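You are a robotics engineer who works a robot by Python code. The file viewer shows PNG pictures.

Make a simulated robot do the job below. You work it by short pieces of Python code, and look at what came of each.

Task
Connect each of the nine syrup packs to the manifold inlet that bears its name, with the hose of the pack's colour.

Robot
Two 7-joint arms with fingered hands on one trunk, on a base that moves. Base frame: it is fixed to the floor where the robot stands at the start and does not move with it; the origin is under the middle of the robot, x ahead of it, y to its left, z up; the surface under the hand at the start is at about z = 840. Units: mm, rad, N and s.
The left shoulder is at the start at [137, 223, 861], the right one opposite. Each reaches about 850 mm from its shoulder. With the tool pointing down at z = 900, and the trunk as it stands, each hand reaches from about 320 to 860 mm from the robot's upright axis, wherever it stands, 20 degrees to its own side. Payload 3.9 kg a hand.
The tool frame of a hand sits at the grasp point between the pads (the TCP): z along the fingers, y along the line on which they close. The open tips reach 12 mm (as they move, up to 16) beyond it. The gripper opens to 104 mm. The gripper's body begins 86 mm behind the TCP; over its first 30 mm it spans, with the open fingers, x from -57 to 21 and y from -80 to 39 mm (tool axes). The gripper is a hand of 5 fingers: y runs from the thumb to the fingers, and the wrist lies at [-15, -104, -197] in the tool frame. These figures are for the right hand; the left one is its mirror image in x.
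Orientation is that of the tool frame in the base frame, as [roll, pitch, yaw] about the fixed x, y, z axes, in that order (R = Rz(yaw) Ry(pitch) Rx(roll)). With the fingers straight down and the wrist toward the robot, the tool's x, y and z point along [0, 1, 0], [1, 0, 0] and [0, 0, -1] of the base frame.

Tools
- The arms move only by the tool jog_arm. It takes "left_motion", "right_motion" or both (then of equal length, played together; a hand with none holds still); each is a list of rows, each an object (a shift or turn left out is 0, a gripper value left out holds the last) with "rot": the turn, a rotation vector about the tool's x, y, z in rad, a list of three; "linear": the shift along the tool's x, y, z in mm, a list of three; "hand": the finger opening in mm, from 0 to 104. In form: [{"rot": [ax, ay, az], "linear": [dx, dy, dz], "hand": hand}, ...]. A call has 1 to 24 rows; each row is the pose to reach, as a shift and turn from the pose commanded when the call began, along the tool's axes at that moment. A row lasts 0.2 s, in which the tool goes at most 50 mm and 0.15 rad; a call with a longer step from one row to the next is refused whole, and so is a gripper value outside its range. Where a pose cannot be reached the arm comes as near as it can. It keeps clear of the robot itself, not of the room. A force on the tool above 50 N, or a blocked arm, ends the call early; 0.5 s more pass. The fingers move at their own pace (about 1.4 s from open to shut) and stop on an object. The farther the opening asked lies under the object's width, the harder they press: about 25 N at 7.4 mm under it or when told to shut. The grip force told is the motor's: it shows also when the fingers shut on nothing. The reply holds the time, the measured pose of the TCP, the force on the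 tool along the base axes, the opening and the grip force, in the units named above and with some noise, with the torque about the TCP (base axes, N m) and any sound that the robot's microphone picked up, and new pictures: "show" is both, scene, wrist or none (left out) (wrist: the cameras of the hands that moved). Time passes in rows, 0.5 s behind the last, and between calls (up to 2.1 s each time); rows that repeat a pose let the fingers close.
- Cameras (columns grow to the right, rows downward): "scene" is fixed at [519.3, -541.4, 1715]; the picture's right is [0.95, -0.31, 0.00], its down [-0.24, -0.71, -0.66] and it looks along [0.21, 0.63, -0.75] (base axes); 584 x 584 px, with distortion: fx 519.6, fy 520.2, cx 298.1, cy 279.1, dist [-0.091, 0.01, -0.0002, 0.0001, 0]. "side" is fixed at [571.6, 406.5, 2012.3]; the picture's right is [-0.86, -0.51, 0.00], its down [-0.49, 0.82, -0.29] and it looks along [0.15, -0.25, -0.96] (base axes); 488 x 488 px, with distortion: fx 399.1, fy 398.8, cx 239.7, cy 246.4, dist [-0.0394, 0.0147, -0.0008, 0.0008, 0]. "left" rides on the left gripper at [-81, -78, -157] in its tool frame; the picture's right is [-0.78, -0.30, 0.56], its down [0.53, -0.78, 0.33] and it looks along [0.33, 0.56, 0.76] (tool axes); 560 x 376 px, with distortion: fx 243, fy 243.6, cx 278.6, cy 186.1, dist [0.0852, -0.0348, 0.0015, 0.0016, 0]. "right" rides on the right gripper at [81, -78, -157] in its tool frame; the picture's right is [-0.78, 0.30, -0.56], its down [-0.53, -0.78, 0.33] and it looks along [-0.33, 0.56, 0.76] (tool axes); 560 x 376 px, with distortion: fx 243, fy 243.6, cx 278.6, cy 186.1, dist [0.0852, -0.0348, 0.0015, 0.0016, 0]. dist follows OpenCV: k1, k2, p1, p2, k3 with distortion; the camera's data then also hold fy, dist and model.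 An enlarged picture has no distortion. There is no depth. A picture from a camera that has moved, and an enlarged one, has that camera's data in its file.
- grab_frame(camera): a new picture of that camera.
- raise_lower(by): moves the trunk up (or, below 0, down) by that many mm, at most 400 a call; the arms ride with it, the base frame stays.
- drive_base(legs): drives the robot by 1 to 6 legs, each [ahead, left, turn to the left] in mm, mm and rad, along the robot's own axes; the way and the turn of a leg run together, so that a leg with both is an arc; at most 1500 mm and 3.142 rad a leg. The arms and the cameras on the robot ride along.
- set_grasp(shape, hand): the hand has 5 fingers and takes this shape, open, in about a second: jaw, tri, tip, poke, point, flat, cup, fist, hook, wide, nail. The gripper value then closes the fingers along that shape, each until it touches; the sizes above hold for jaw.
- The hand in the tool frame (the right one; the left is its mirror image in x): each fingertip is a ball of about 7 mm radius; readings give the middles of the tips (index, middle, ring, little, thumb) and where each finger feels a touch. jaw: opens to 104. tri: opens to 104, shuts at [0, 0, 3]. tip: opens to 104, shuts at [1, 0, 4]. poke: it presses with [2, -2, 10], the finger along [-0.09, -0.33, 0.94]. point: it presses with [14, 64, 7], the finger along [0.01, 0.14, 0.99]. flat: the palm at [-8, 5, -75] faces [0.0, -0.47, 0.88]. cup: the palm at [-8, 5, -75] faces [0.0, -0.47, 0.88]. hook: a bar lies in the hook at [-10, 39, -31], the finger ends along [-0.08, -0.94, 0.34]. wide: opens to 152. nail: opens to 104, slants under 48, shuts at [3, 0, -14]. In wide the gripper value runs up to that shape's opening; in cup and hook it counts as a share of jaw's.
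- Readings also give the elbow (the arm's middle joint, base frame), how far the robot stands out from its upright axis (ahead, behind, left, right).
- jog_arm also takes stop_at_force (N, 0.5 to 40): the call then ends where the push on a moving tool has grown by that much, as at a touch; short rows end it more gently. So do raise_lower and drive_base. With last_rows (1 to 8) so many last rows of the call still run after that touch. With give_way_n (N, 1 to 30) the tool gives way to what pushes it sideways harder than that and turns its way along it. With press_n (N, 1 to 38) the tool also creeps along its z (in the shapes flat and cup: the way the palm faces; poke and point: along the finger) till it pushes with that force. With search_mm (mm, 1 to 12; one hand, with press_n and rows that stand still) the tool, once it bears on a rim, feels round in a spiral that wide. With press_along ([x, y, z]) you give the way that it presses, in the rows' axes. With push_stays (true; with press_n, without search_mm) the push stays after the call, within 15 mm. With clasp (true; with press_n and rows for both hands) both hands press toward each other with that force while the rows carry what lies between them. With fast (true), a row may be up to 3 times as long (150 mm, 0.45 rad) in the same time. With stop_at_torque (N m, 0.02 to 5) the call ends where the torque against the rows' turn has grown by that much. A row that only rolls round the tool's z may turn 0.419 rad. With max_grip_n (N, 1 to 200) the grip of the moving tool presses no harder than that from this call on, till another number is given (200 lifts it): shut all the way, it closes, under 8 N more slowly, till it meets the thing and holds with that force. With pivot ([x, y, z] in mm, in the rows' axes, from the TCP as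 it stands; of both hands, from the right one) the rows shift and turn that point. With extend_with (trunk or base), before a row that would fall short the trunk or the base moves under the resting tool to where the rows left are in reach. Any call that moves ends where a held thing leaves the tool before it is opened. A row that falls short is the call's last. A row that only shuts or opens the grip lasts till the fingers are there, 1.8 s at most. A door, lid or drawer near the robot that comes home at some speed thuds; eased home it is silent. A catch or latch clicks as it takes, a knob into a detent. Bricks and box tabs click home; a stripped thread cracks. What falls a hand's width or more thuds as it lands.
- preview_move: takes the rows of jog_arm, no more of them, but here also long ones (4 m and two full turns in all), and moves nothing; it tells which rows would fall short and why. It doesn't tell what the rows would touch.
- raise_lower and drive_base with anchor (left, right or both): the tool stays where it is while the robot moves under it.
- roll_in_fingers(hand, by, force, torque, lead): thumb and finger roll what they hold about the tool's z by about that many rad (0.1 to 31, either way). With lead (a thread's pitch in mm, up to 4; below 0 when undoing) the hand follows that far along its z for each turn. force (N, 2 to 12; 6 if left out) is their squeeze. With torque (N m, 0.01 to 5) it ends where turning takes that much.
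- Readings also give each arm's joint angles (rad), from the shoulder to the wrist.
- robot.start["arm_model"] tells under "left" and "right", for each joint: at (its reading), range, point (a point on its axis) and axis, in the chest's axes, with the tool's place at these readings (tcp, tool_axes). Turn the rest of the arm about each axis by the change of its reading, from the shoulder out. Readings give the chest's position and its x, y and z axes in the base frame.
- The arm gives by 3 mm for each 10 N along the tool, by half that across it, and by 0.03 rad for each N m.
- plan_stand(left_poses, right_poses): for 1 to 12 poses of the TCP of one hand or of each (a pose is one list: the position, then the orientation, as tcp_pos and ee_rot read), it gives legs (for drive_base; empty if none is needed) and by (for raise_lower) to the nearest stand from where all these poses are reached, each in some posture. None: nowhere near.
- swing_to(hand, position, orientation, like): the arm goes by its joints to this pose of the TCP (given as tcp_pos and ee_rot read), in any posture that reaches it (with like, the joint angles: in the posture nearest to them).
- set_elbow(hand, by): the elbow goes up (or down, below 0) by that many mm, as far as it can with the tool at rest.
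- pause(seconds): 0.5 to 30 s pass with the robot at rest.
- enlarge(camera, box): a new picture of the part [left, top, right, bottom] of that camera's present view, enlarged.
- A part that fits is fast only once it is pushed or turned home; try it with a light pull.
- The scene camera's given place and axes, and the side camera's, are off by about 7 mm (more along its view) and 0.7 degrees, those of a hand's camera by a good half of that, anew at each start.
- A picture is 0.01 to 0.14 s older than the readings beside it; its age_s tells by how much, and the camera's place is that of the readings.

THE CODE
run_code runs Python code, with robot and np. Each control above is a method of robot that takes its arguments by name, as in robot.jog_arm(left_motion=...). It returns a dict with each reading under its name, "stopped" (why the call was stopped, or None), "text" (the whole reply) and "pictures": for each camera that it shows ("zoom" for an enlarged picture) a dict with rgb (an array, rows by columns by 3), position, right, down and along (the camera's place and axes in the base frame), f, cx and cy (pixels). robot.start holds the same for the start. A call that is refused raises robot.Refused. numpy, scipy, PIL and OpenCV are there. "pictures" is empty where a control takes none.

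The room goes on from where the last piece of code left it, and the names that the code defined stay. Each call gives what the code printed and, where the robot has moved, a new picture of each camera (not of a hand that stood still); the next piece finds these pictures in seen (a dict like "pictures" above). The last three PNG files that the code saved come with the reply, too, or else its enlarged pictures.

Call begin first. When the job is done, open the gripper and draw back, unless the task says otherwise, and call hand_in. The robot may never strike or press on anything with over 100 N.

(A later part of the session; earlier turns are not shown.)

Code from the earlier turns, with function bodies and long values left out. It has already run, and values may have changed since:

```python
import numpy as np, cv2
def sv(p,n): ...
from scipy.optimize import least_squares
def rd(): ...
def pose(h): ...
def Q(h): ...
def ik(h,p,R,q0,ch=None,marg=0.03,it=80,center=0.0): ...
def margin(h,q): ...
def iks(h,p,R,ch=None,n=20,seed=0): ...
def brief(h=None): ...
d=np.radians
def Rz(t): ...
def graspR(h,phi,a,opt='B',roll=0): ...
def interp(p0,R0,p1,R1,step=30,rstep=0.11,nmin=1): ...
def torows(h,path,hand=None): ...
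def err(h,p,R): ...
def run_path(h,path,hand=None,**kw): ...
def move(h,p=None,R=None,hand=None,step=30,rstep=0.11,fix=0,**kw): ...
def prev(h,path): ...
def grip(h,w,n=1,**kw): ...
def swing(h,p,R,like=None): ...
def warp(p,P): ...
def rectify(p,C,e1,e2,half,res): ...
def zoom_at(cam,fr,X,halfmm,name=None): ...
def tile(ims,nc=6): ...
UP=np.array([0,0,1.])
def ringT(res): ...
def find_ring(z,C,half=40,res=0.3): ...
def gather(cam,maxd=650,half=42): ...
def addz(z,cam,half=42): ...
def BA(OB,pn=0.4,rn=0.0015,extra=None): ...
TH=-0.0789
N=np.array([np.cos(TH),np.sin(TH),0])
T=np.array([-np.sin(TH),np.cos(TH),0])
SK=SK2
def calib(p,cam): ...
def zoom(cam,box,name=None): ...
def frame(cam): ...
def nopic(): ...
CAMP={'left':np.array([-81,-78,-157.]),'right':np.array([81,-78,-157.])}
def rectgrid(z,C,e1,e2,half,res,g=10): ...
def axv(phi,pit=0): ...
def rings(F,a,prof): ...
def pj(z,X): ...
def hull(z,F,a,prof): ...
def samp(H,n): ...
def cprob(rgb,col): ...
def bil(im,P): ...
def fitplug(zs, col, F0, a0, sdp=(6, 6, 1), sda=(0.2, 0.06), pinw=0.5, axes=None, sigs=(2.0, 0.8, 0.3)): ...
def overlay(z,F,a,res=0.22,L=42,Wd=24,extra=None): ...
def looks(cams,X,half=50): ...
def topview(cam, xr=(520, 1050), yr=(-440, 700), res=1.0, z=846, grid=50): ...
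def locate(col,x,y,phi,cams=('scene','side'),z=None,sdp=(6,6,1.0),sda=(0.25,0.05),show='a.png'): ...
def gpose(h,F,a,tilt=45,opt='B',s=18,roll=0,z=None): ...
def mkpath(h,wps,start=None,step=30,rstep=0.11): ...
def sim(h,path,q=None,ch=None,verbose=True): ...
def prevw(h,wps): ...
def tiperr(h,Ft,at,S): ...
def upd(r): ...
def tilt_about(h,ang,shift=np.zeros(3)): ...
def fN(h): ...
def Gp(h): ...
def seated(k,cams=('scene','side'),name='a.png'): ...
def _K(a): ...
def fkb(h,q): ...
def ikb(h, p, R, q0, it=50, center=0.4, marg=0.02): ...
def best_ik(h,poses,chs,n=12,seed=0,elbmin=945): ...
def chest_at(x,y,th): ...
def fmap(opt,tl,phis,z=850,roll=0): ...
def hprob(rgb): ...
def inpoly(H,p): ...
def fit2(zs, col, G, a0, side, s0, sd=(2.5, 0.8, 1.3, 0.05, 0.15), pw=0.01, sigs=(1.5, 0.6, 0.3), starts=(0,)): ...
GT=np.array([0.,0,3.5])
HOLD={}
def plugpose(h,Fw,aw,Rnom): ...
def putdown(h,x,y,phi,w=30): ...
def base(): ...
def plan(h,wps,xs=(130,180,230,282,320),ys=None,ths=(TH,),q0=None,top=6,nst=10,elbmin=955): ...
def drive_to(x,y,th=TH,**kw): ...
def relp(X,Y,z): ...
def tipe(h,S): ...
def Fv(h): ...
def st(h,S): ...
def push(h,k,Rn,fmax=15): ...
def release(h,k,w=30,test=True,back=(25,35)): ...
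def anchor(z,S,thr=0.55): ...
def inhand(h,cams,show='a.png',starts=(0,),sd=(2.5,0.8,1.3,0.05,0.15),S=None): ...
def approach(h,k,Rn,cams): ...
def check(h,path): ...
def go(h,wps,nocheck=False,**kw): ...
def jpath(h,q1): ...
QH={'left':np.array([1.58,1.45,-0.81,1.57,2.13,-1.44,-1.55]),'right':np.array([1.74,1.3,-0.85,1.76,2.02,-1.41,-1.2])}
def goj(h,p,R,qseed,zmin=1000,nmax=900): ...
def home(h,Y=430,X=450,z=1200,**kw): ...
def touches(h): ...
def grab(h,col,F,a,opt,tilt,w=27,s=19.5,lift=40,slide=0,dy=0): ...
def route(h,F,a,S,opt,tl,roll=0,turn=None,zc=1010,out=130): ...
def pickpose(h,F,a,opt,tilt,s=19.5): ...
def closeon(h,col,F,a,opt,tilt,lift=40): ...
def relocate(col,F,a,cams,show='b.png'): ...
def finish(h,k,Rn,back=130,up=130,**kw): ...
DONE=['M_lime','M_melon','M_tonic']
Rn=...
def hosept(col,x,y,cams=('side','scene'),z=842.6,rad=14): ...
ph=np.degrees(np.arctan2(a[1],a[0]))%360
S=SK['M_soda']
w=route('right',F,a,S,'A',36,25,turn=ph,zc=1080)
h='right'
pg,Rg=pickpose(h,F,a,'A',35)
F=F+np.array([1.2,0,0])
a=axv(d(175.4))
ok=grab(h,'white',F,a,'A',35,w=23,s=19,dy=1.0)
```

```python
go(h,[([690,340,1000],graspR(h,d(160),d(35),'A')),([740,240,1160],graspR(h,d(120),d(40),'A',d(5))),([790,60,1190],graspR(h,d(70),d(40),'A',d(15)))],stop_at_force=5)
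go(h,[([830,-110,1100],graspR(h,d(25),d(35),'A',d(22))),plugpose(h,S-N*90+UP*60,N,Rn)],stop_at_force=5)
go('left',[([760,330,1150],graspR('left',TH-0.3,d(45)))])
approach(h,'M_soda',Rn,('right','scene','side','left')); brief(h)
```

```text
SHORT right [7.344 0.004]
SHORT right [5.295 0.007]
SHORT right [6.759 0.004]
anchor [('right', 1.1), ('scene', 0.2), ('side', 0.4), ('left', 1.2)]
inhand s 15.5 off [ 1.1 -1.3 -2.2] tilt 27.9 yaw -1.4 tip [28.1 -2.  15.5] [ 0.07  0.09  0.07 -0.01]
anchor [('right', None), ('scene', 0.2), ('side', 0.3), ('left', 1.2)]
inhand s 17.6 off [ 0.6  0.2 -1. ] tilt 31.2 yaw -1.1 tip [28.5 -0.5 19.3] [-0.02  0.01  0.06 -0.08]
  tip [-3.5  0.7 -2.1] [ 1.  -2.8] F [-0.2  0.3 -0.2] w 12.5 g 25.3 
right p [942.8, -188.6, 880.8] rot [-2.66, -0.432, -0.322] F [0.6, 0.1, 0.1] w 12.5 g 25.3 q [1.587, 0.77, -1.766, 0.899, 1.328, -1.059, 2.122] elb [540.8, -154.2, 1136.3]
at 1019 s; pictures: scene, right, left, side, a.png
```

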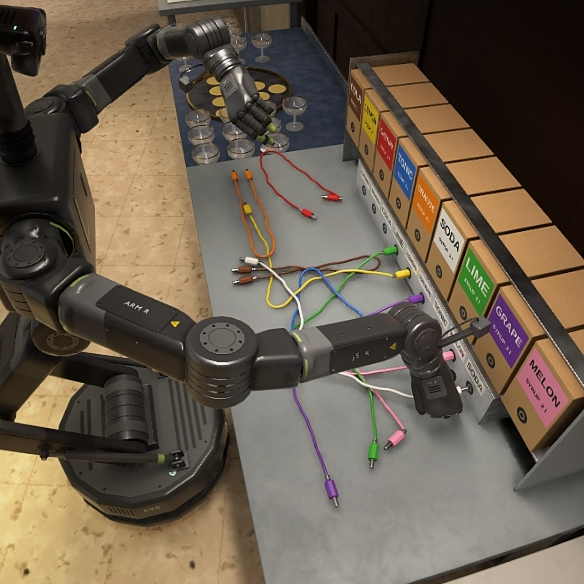

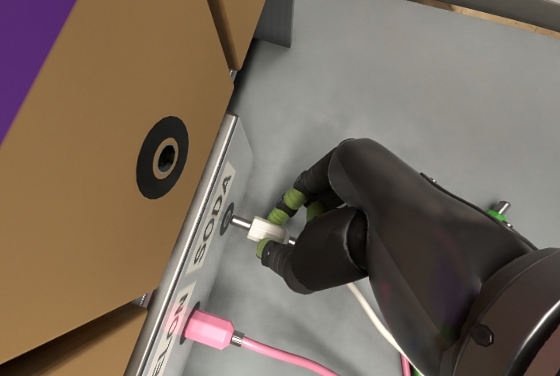

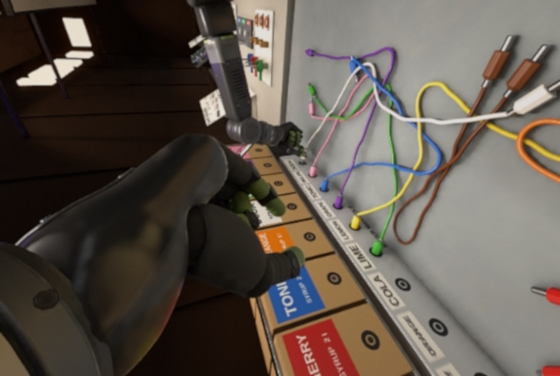

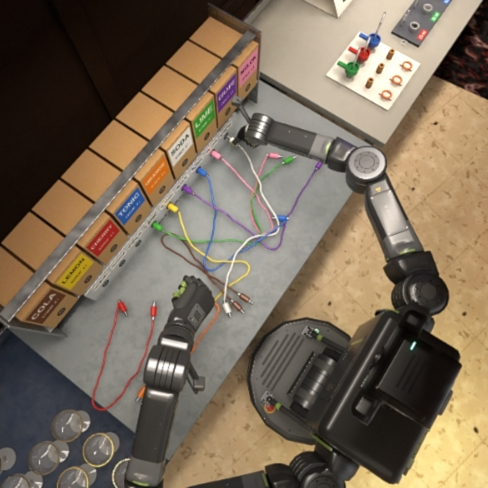

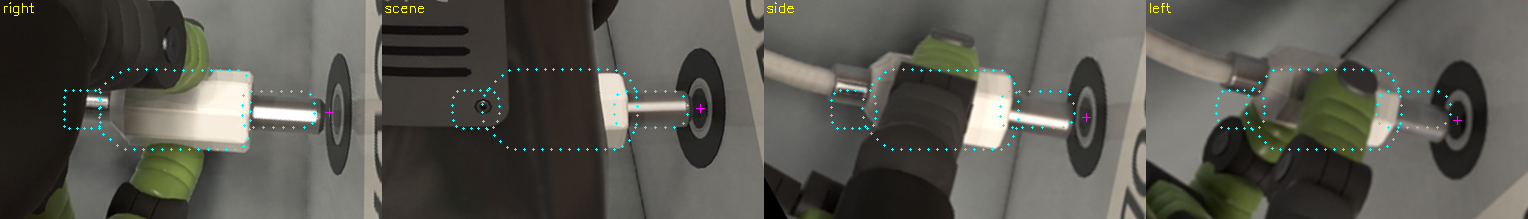

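```python
lib18=r'''
MV={}
def mviews(h,cams,S,res=0.1,L=42,Wd=15):
    H=HOLD[h]; rd(); p,R=pose(h); F=p+R@H['Ft']; a=R@H['at']; zs=looks(cams,(F-12*a+S)/2,50); zs=[anchor(z,S,0.5) for z in zs]; print([None if dl is None else dl.round(1) for z,dl in zs]); zs=[z for z,dl in zs]
    MV.update(zs=zs,F=F,a=a,res=res,L=L,Wd=Wd,h=h,p=p,R=R,S=S)
    return np.vstack([overlay(z,F,a,res,L,Wd,extra=S) for z in zs])
def mray(u,v):
    n=len(np.arange(-MV['Wd'],MV['Wd'],MV['res'])); i=int(v//n); z=MV['zs'][i]; a=MV['a']; C=MV['F']-a*12
    w=C-z['position']; w/=np.linalg.norm(w); e2=np.cross(w,a); e2/=np.linalg.norm(e2); e1=np.cross(e2,w)
    X=C+e1*(u*MV['res']-MV['L'])+e2*((v-i*n)*MV['res']-MV['Wd']); dd=X-z['position']; return z['position'],dd/np.linalg.norm(dd)
def mfit(pts):
    # pts: (s along axis or None for any point on the axis, u, v)
    F0,a0=MV['F'],MV['a']; e1=np.cross(UP,a0); e1/=np.linalg.norm(e1); e2=np.cross(a0,e1)
    def un(x): a=a0+e1*x[3]+e2*x[4]; return F0+x[:3],a/np.linalg.norm(a)
    def res(x):
        F,a=un(x); o=[]
        for s,u,v in pts:
            O,D=mray(u,v)
            if s is None: n=np.cross(D,a); o.append([(F-O)@n/np.linalg.norm(n)])
            else: o.append(np.cross(F+a*s-O,D))
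        return np.r_[np.concatenate(o),x[:3]*0.03,x[3:]*0.5]
    r=least_squares(res,np.zeros(5)); F,a=un(r.x); print('res',np.abs(r.fun).max().round(2))
    H=HOLD[MV['h']]; R,p=MV['R'],MV['p']; H['Ft'],H['at']=R.T@(F-p),R.T@a; print('Ft',H['Ft'],'at',H['at']); st(MV['h'],MV['S'])
    return np.vstack([overlay(z,F,a,0.2,42,18,extra=MV['S']) for z in MV['zs']])
'''
open('lib18.py','w').write(lib18); exec(lib18)
sv(mviews(h,('right','scene','side','left'),S),'a.png')
```

```text
[None, array([-0.2,  0.2, -0.1]), array([0.2, 0. , 0. ]), array([-0.8,  0.1, -1. ])]
at 1019 s; pictures: scene, side, a.png
```

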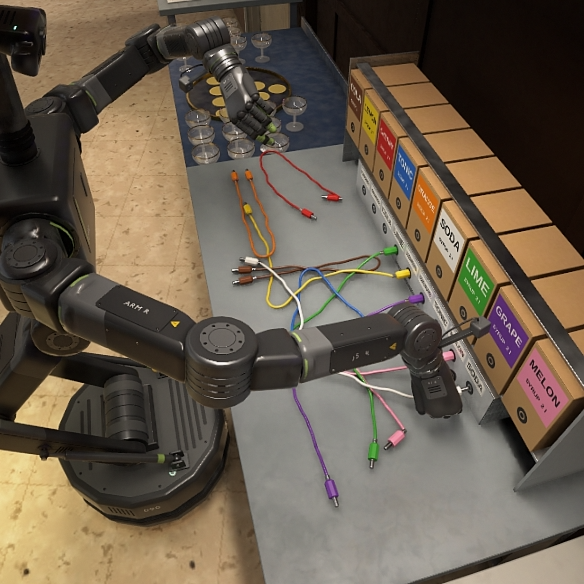

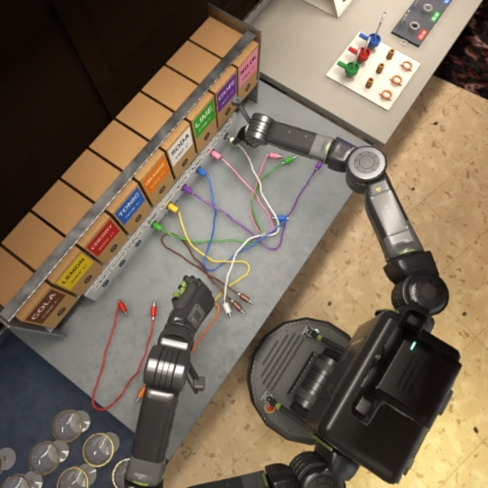

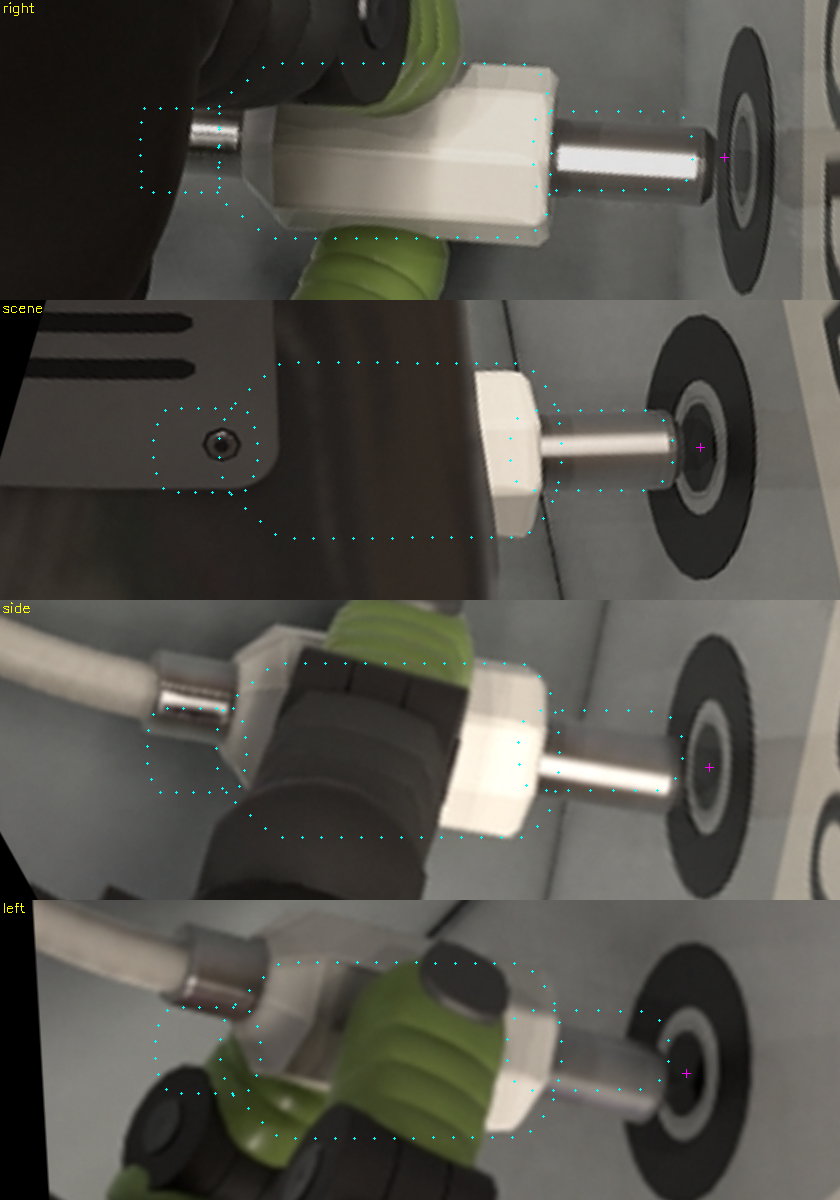

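```python
im=mfit([(None,560,452),(15,667,450),(None,560,755),(15,672,768),(-36,197,698),(None,570,1065),(None,640,1081),(-36,222,976),(None,580,157),(None,680,163),(None,195,129)])
sv(im,'a.png'); at=HOLD[h]['at']; print(np.degrees(np.arctan2(at[2],abs(at[0]))))
p,R=plugpose(h,S,N,Rn); print('cam N-dist when seated',992.5-(p+R@CAMP[h])@N, 'now',992.5-(pose(h)[0]+pose(h)[1]@CAMP[h])@N)
```

```text
res 0.79
Ft [16.041 -0.042 11.668] at [ 0.941 -0.021  0.338]
  tip [-3.3 -0.7  0.6] [-3.7  7.5] F [ 0.4  0.5 -0.1] w 12.5 g 24.7 
19.731122217168952
cam N-dist when seated -5.7690076601159035 now 38.56310875226234
at 1019 s; pictures: a.png
```

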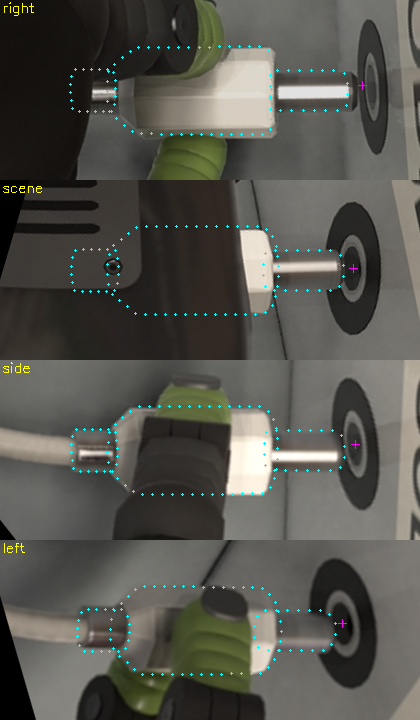

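```python
lib19=r'''
def enter(h,k,depth=4.0):
    S=SK[k]; H=HOLD[h]
    for i in range(3):
        e=tipe(h,S)[0]; p,R=pose(h); a=R@H['at']; want=a*(-2.5/(a@N))*0.6; dl=np.array([0,want@T-e[1],want[2]-e[2]])
        if np.hypot(dl[1],dl[2])<0.6: break
        move(h,p+T*dl[1]+UP*dl[2],R); rd()
    st(h,S); e=tipe(h,S)[0]; p,R=pose(h); a=R@H['at']
    r=move(h,p+(a+N)/2*(depth+1.0-e[0]),R,step=1,stop_at_force=5); rd(); st(h,S)
    return tipe(h,S)[0][0]>2.2
def straighten(h,k,R1,adv=2.0):
    S=SK[k]; H=HOLD[h]; p,R=pose(h); s=(H['Ft']-GT)@H['at']; Gt=H['Ft']-H['at']*s
    G=p+R@Gt; G1=S+N*((G-S)@N+adv)
    move(h,G1-R1@Gt,R1,step=1,rstep=0.02,stop_at_force=8); rd(); p,R=pose(h)
    H['at']=R.T@N; H['Ft']=Gt+H['at']*s; st(h,S)
def seat(h,k,fmax=15):
    S=SK[k]; snap=False
    for i in range(9):
        e=tipe(h,S)[0]; f=Fv(h); p,R=pose(h); lat=np.clip(f[1:]*0.15,-0.6,0.6)
        r=move(h,p+N*(4 if not snap else 2.5)+T*lat[0]+UP*lat[1],R,step=1,stop_at_force=12); snap|='snap' in str(r.get('heard','')); st(h,S)
        if -Fv(h)[0]>(fmax if not snap else 12) and (snap or -Fv(h)[0]>20): break
        if tipe(h,S)[0][0]>20: break
    print('snap',snap); return snap
'''
open('lib19.py','w').write(lib19); exec(lib19)
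ok=enter(h,'M_soda')
sv(mviews(h,('scene','side','left'),S,res=0.15),'a.png')
```

```text
tip [-2.9 -0.2 -0.1] [-3.7  7.5] F [ 0.1 -0.3  0. ] w 12.5 g 25.2 
  tip [ 3.9  0.7 -0.4] [-3.6  7.5] F [-2.  -0.  -0.3] w 12.5 g 24.7 
[array([-0.2,  0.1, -0.1]), array([0.1, 0. , 0. ]), array([-0.9,  0. , -1. ])]
at 1023 s; pictures: scene, right, side, a.png
```

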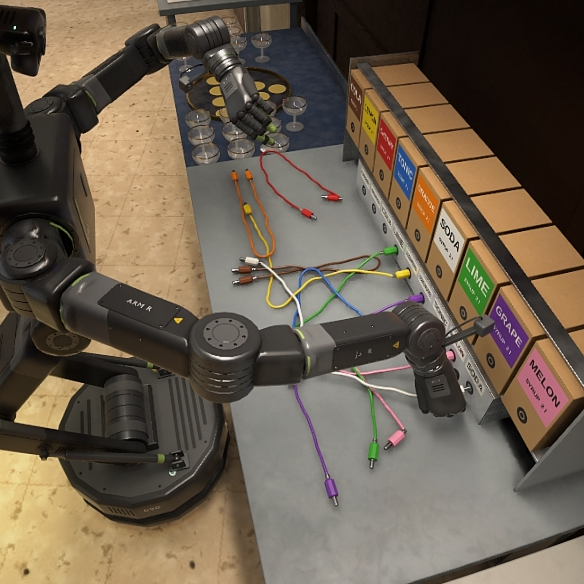

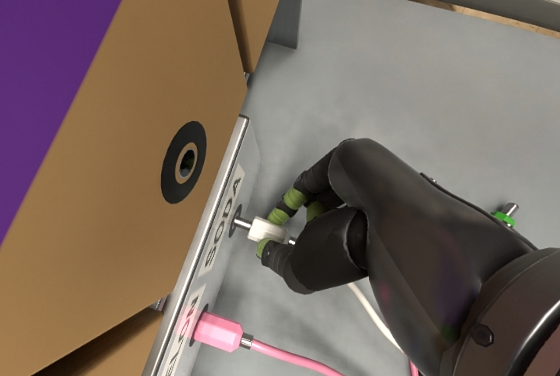

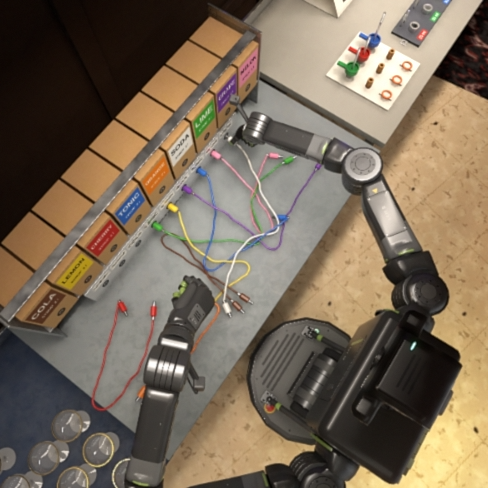

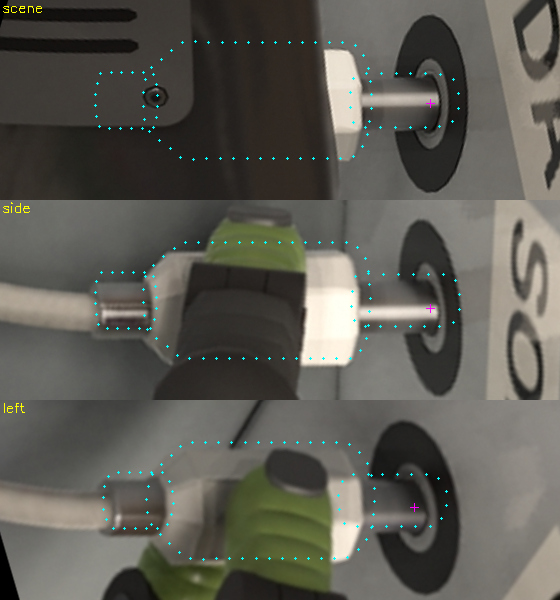

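```python
straighten(h,'M_soda',pose(h)[1],adv=4)
straighten(h,'M_soda',graspR(h,TH,d(37),'A',d(25)),adv=1.5)
print('cam N-dist',992.5-(pose(h)[0]+pose(h)[1]@CAMP[h])@N)
if tipe(h,S)[0][0]>6: ok=seat(h,'M_soda')
seated('M_soda',('scene','side','left'),'a.png')
```

```text
tip [ 8.2 -1.1 -0.1] [ 0. -0.] F [-4.2  1.4 -2.1] w 12.5 g 25.1 
  tip [10.4  0.2 -1. ] [ 0. -0.] F [-1.5  1.3 -4.2] w 12.5 g 25.3 
cam N-dist 55.39935637382689
  tip [11.6  0.3 -0.9] [-0.1 -0.1] F [-6.9  0.6 -2.8] w 12.5 g 25.1 
  tip [12.7 -1.3 -0.7] [-0.3 -0.3] F [-14.    1.5  -2.1] w 12.5 g 25.4 
  tip [15.1 -1.9 -0.9] [-0.3 -0.3] F [-16.4   1.7  -0.1] w 12.0 g 24.7 
  tip [16.7 -2.3  0.3] [-0.3 -0.4] F [-19.2  -0.2   1.3] w 11.9 g 25.2 
  tip [19.1 -2.5  0.6] [-0.4 -0.5] F [-23.6   2.5   2.1] w 11.6 g 25.2 
snap False
at 1034 s; pictures: scene, right, left, side, a.png
```

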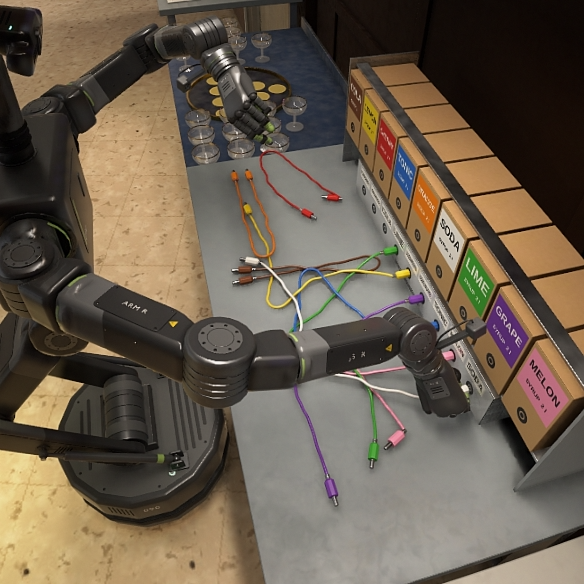

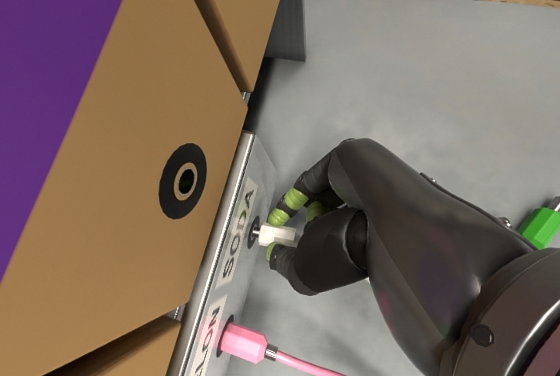

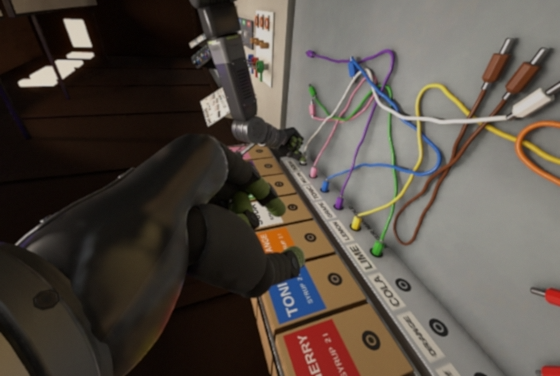

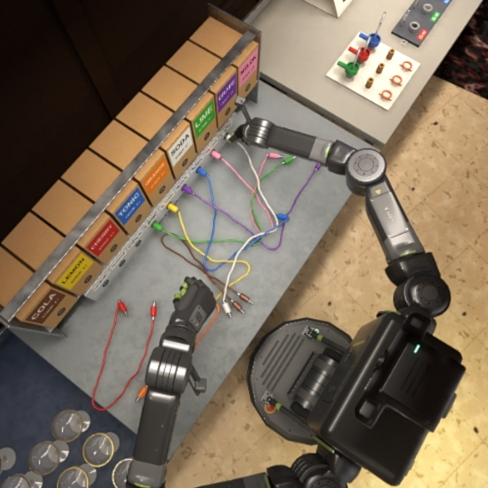

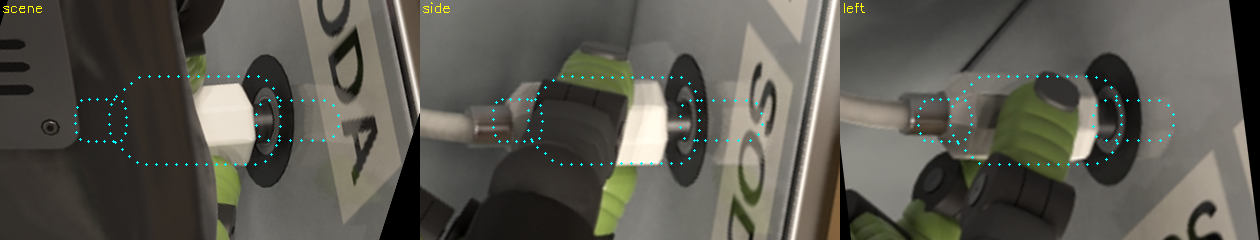

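```python
for i in range(6):
    f=Fv(h); 
    if f[0]>-1.5: break
    p,R=pose(h); move(h,p-N*np.clip(-f[0]*0.3,1,4),R); rd(); st(h,S)
grip(h,27); st(h,S)
p,R=pose(h); G=p+R@GT-S; print(G@N,G@T,G[2])
HOLD[h]['Ft']=R.T@(S-N*6-p); HOLD[h]['at']=R.T@N
move(h,p-R[:,2]*25,R,step=6,stop_at_force=4); p,R=pose(h); HOLD[h]['Ft']=R.T@(S-N*6-p); HOLD[h]['at']=R.T@N
sv(mviews(h,('right','scene','side','left'),S,res=0.12),'a.png')
```

```text
tip [18.6 -2.3  0.6] [-0.5 -0.2] F [-17.1   0.1   1.3] w 11.6 g 24.8 
  tip [18.2 -2.5  0.5] [-0.5  0. ] F [-10.5  -0.5   1.5] w 11.6 g 24.8 
  tip [16.6 -1.7  0.6] [-0.5  0.2] F [-4.3 -1.4  0.4] w 11.7 g 24.9 
  tip [16.6 -1.7  0.6] [-0.4  0.2] F [-2.6 -1.2  0.1] w 11.7 g 25.4 
  tip [17.9 -0.5  0. ] [-0.3  0.3] F [-1.  -2.4  1.4] w 11.7 g 24.9 
  tip [16.3 -0.5 -1.6] [-0.1  0.2] F [-0.3 -1.1  0.6] w 28.5 g 0.0 
-17.26556241174928 -1.0642414123792185 0.41716640397203264
[array([-1. ,  0.7, -0.3]), array([-0.5,  0.2, -0.2]), array([-0.,  0., -0.]), None]
at 1043 s; pictures: scene, right, left, side, a.png
```

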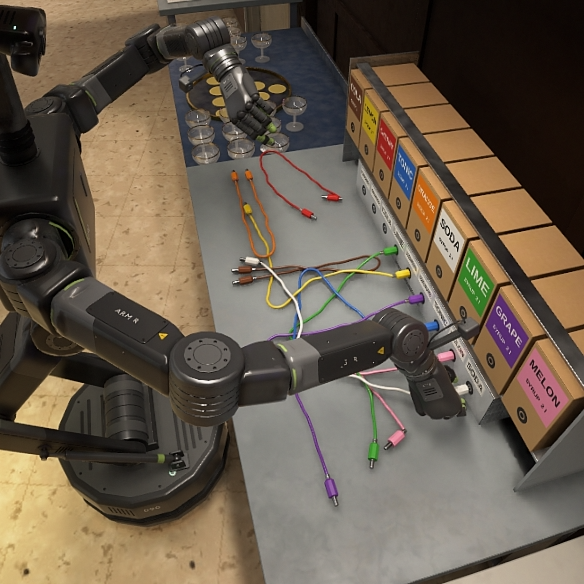

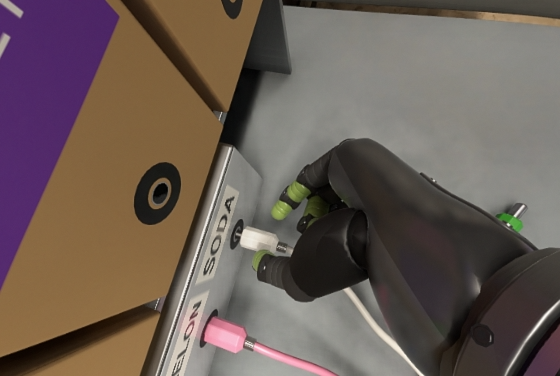

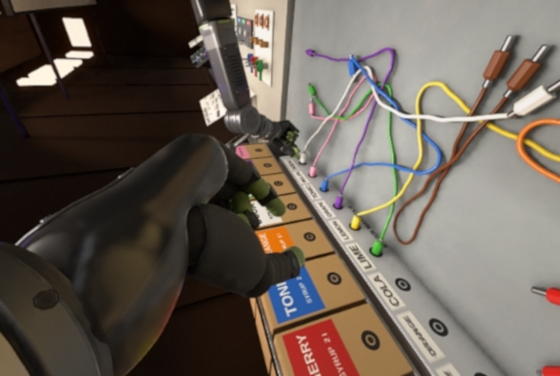

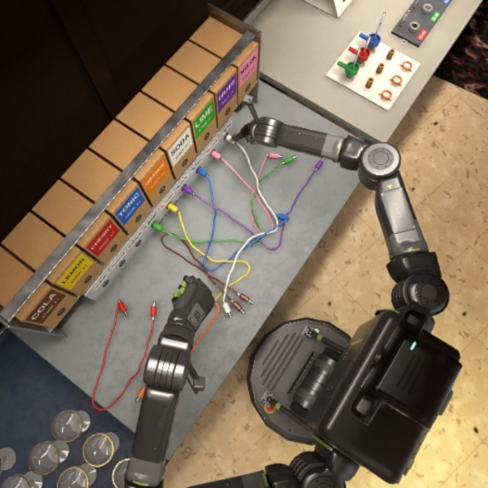

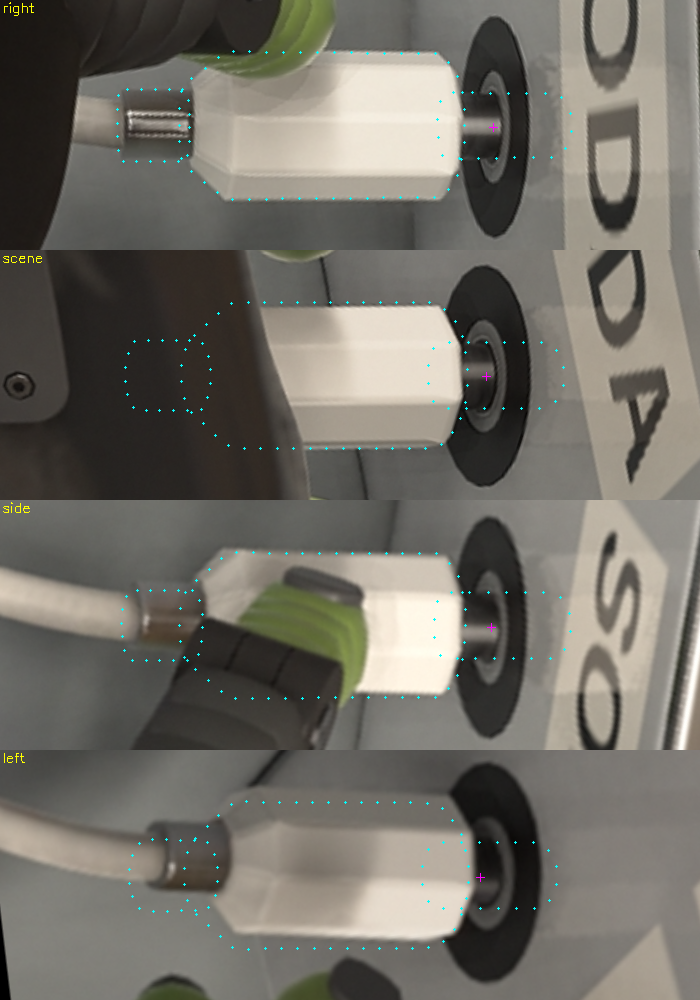

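```python
R1=graspR(h,TH,d(37),'A',d(25)); G1=S-N*26.5-UP*0.3
move(h,G1-R1@GT,R1,step=4,stop_at_force=4,fix=2); print(pose(h)[0]+pose(h)[1]@GT-G1)
grip(h,0,3); rd(); p,R=pose(h); HOLD[h]['Ft']=R.T@(S-N*6-p); HOLD[h]['at']=R.T@N; st(h,S); print(touches(h))
def null_lat(h,S,n=3):
    for i in range(n):
        f=Fv(h)
        if np.hypot(f[1],f[2])<0.8: break
        p,R=pose(h); l=np.clip(f[1:]*0.3,-1,1); move(h,p+T*l[0]+UP*l[1],R); rd(); st(h,S)
null_lat(h,S)
ok=seat(h,'M_soda',fmax=12)
seated('M_soda',('right','scene','side'),'a.png')
```

```text
[ 0.396 -1.178 -0.301]
  tip [ 9. -0.  0.] [-0.  0.] F [-0.3 -0.4 -0.2] w 10.4 g 24.9 
[[0.8, 7.8, 4.6], [1.1, -8.2, 1.9]]
  tip [9.4 1.2 0.2] [-0.  -0.2] F [-5.  -0.2 -0.2] w 10.4 g 25.3 
  tip [11.5  0.9  0.8] [ 0.3 -0.3] F [-8.9 -1.3 -0.3] w 10.4 g 25.1 
  tip [14.4  1.7  0.1] [ 0.4 -0.2] F [-10.5  -0.    0.1] w 10.4 g 24.7 snap
  tip [16.  -0.2 -0.3] [ 0.2 -0.2] F [-12.3   1.   -0.4] w 10.5 g 24.6 
snap True
at 1053 s; pictures: scene, right, side, a.png
```

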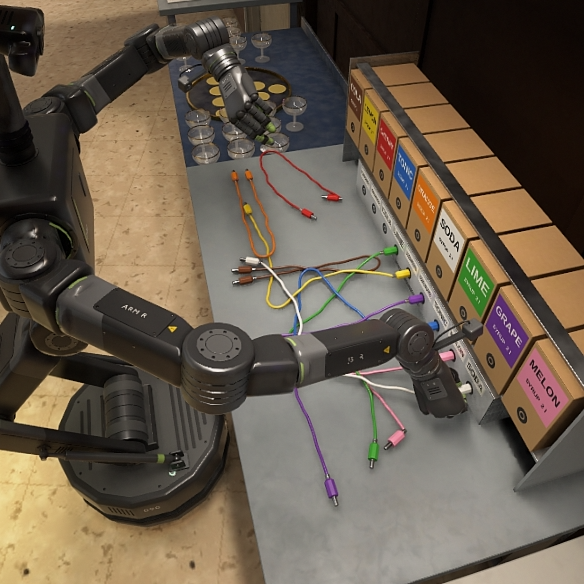

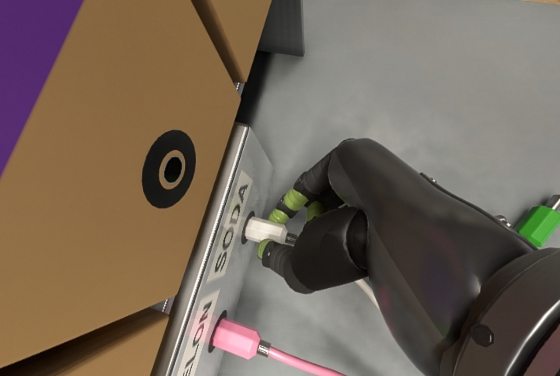

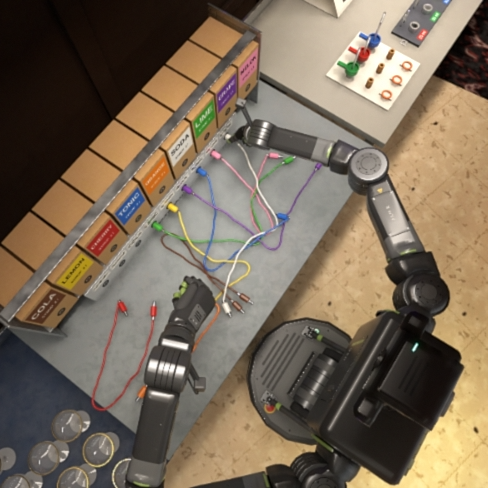

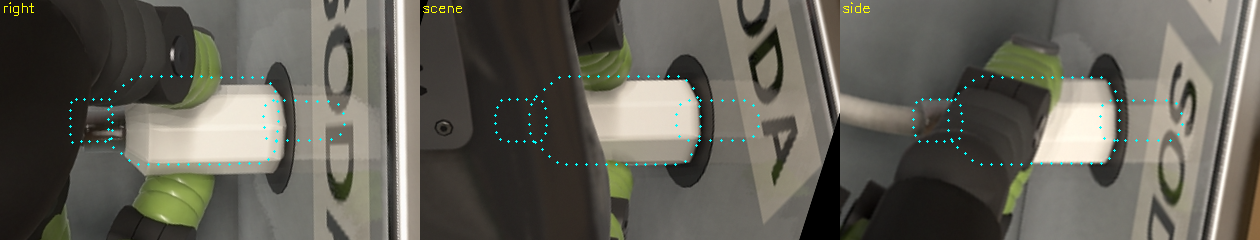

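```python
release(h,'M_soda'); DONE.append('M_soda'); p,R=pose(h); go(h,[(p-N*130+UP*150,R)])
go('left',[(relp(380,480,1230),graspR('left',TH,d(45)))])
goj(h,relp(350,-600,1230),graspR(h,d(20),d(45)),QH[h])
seated('M_soda',('scene','side'),'a.png')
sv(topview('side',xr=(560,1050),yr=(-400,700),res=0.8),'b.png')
```

```text
SHORT right [4.108 0.004]
pull test
  tip [14.5  2.2 -0.5] [0.6 0.2] F [ 2.5 -0.2  0.2] w 10.5 g 25.2 
Traceback (most recent call last):
  File "code102", line 4, in <module>
    goj(h,relp(350,-600,1230),graspR(h,d(20),d(45)),QH[h])
    ~~~^^^^^^^^^^^^^^^^^^^^^^^^^^^^^^^^^^^^^^^^^^^^^^^^^^^
AssertionError: ('ik', np.float64(0.10561361943337923))
at 1067 s; pictures: scene, right, left, side
```

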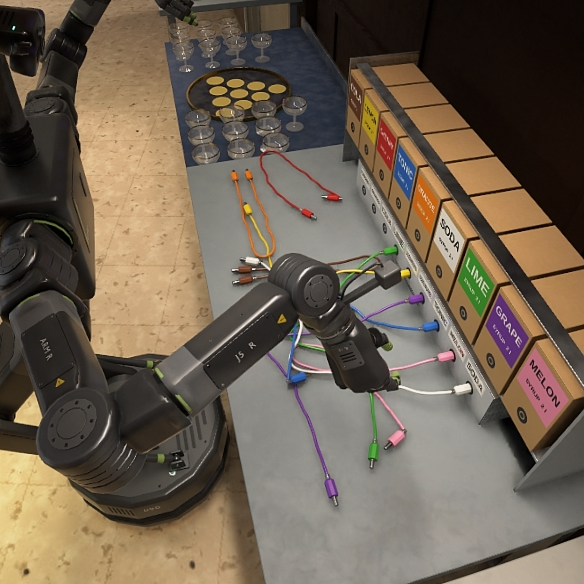

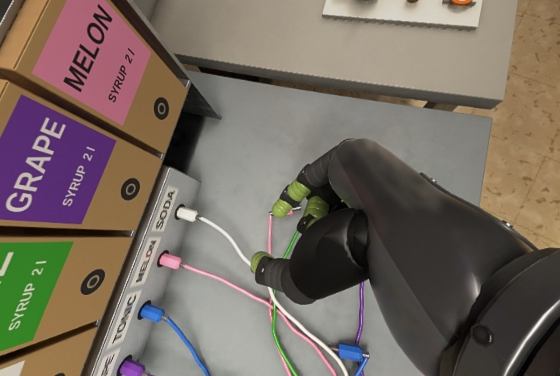

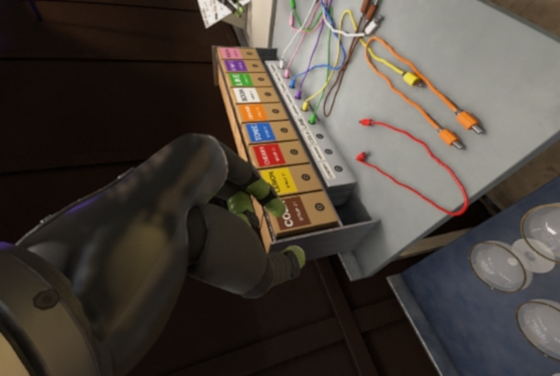

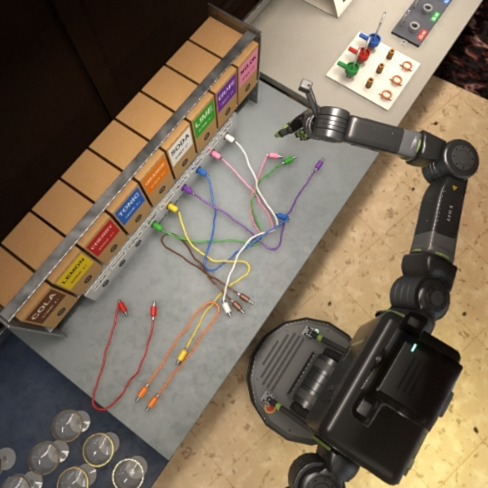

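```python
seated('M_soda',('side',),'a.png')
sv(topview('side',xr=(560,1050),yr=(-340,700),res=0.75),'b.png')
```

```text
at 1067 s; pictures: a.png, b.png
```

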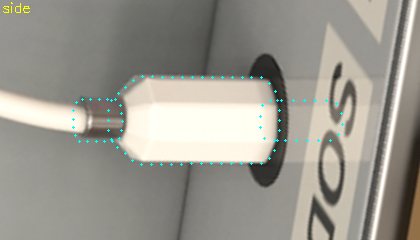

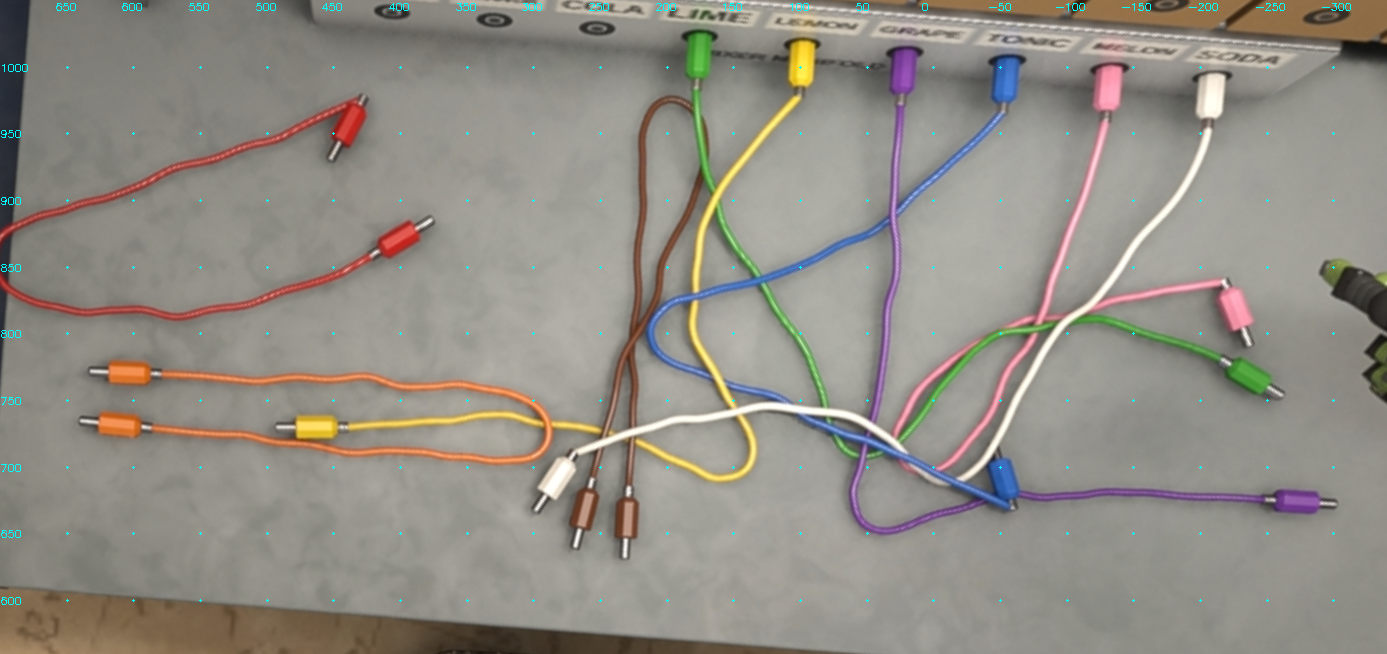

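```python
goj(h,relp(430,-300,1150),graspR(h,d(110),d(35),'A'),np.array([1.6,0.9,-1.3,1.8,2.0,-1.0,0.5]))
F,a,i1=locate('white',692,283,143,show=None); Fb,ab,i2=locate('brown',668,262,168,show=None); Fc,ac,i3=locate('brown',662,231,177,show=None)
sv(tile(i1+i2+i3,4),'a.png'); sv(topview('side',xr=(620,760),yr=(200,330),res=0.25,grid=10),'b.png')
for s in (6,10,14,19):
    Gq=F-a*s; th=Gq+np.array([-a[1],a[0],0])*17.5; v=th-Fb; print(s,th.round(1),'along brown',round(-v@ab,1),'lat',round(np.cross(ab,v)[2],1))
```

```text
jpath min z 1066 max N 800
right q [ 1.85  1.32 -1.35  1.67  2.19 -1.3   0.23]
white F [679.336 290.044 848.154] C [692.607 281.119 848.627] phi 146.1 pit -1.7 [0.606 0.463]
brown F [654.108 265.784 847.202] C [669.601 261.789 847.291] phi 165.5 pit -0.3 [0.725 0.527]
brown F [646.793 231.322 847.12 ] C [662.737 230.017 847.388] phi 175.3 pit -1.0 [0.627 0.531]
6 [674.6 272.2 848.3] along brown 18.2 lat -11.3
10 [677.9 270.  848.4] along brown 22.0 lat -10.0
14 [681.2 267.7 848.6] along brown 25.7 lat -8.6
19 [685.3 264.9 848.7] along brown 30.5 lat -7.0
at 1074 s; pictures: scene, right, side, a.png, b.png
```

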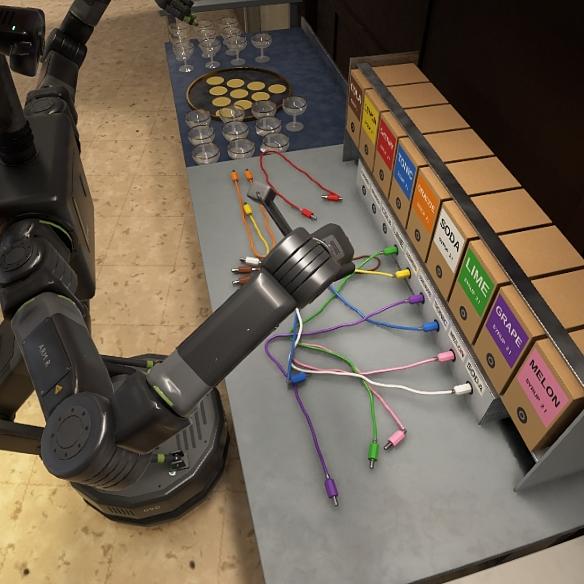

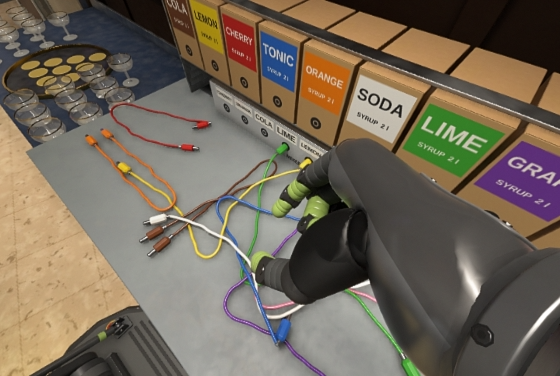

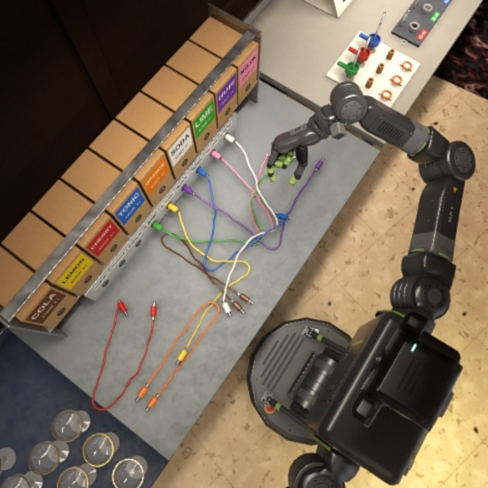

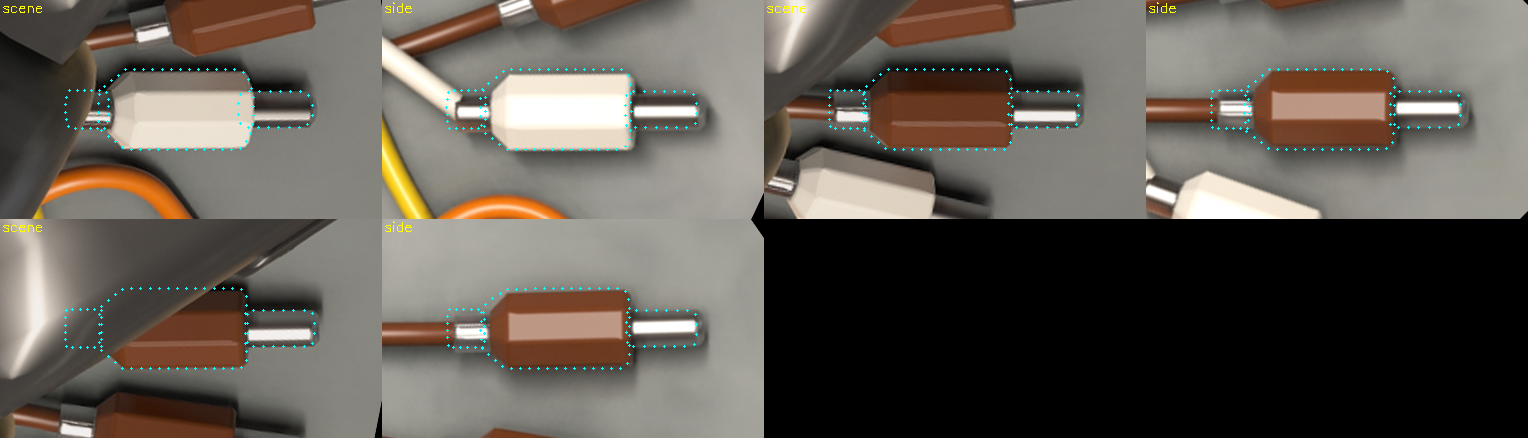

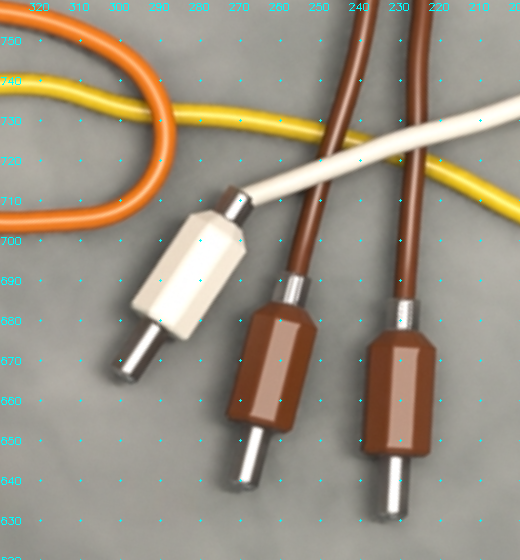

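```python
Rg=graspR(h,d(140),d(35),'A'); grip(h,24)
a_h=axv(d(146)); lat=np.array([a_h[1],-a_h[0],0])  # far side
G0=F+a_h*9+lat*5; G0[2]=851
go(h,[(G0+UP*120-Rg@GT,Rg),(G0+UP*30-Rg@GT,Rg)],fix=1,stop_at_force=5)
move(h,G0-Rg@GT,Rg,step=4,stop_at_force=4); print(Fv(h),touches(h))
fer=F-a_h*39; 
path=[]
for t in (10,20,30,40):
    v=Rz(d(-t))@(G0-fer); Rt=graspR(h,d(140-t*0.7),d(35),'A'); path.append((np.r_[(fer+v)[:2],851]-Rt@GT,Rt))
go(h,path,step=4,stop_at_force=4); print(Fv(h),touches(h))
p,R=pose(h); move(h,p-R[:,1]*4,R); move(h,p-R[:,1]*4+UP*50,R,step=10); go(h,[(p+UP*120-T*120,R)])
sv(topview('side',xr=(620,780),yr=(200,360),res=0.3,grid=10),'b.png')
```

```text
[0.582 0.247 1.9  ] [[-4.7, -21.7, 11.9]]
[-0.323  0.275  0.3  ] []
at 1106 s; pictures: scene, right, side, b.png
```

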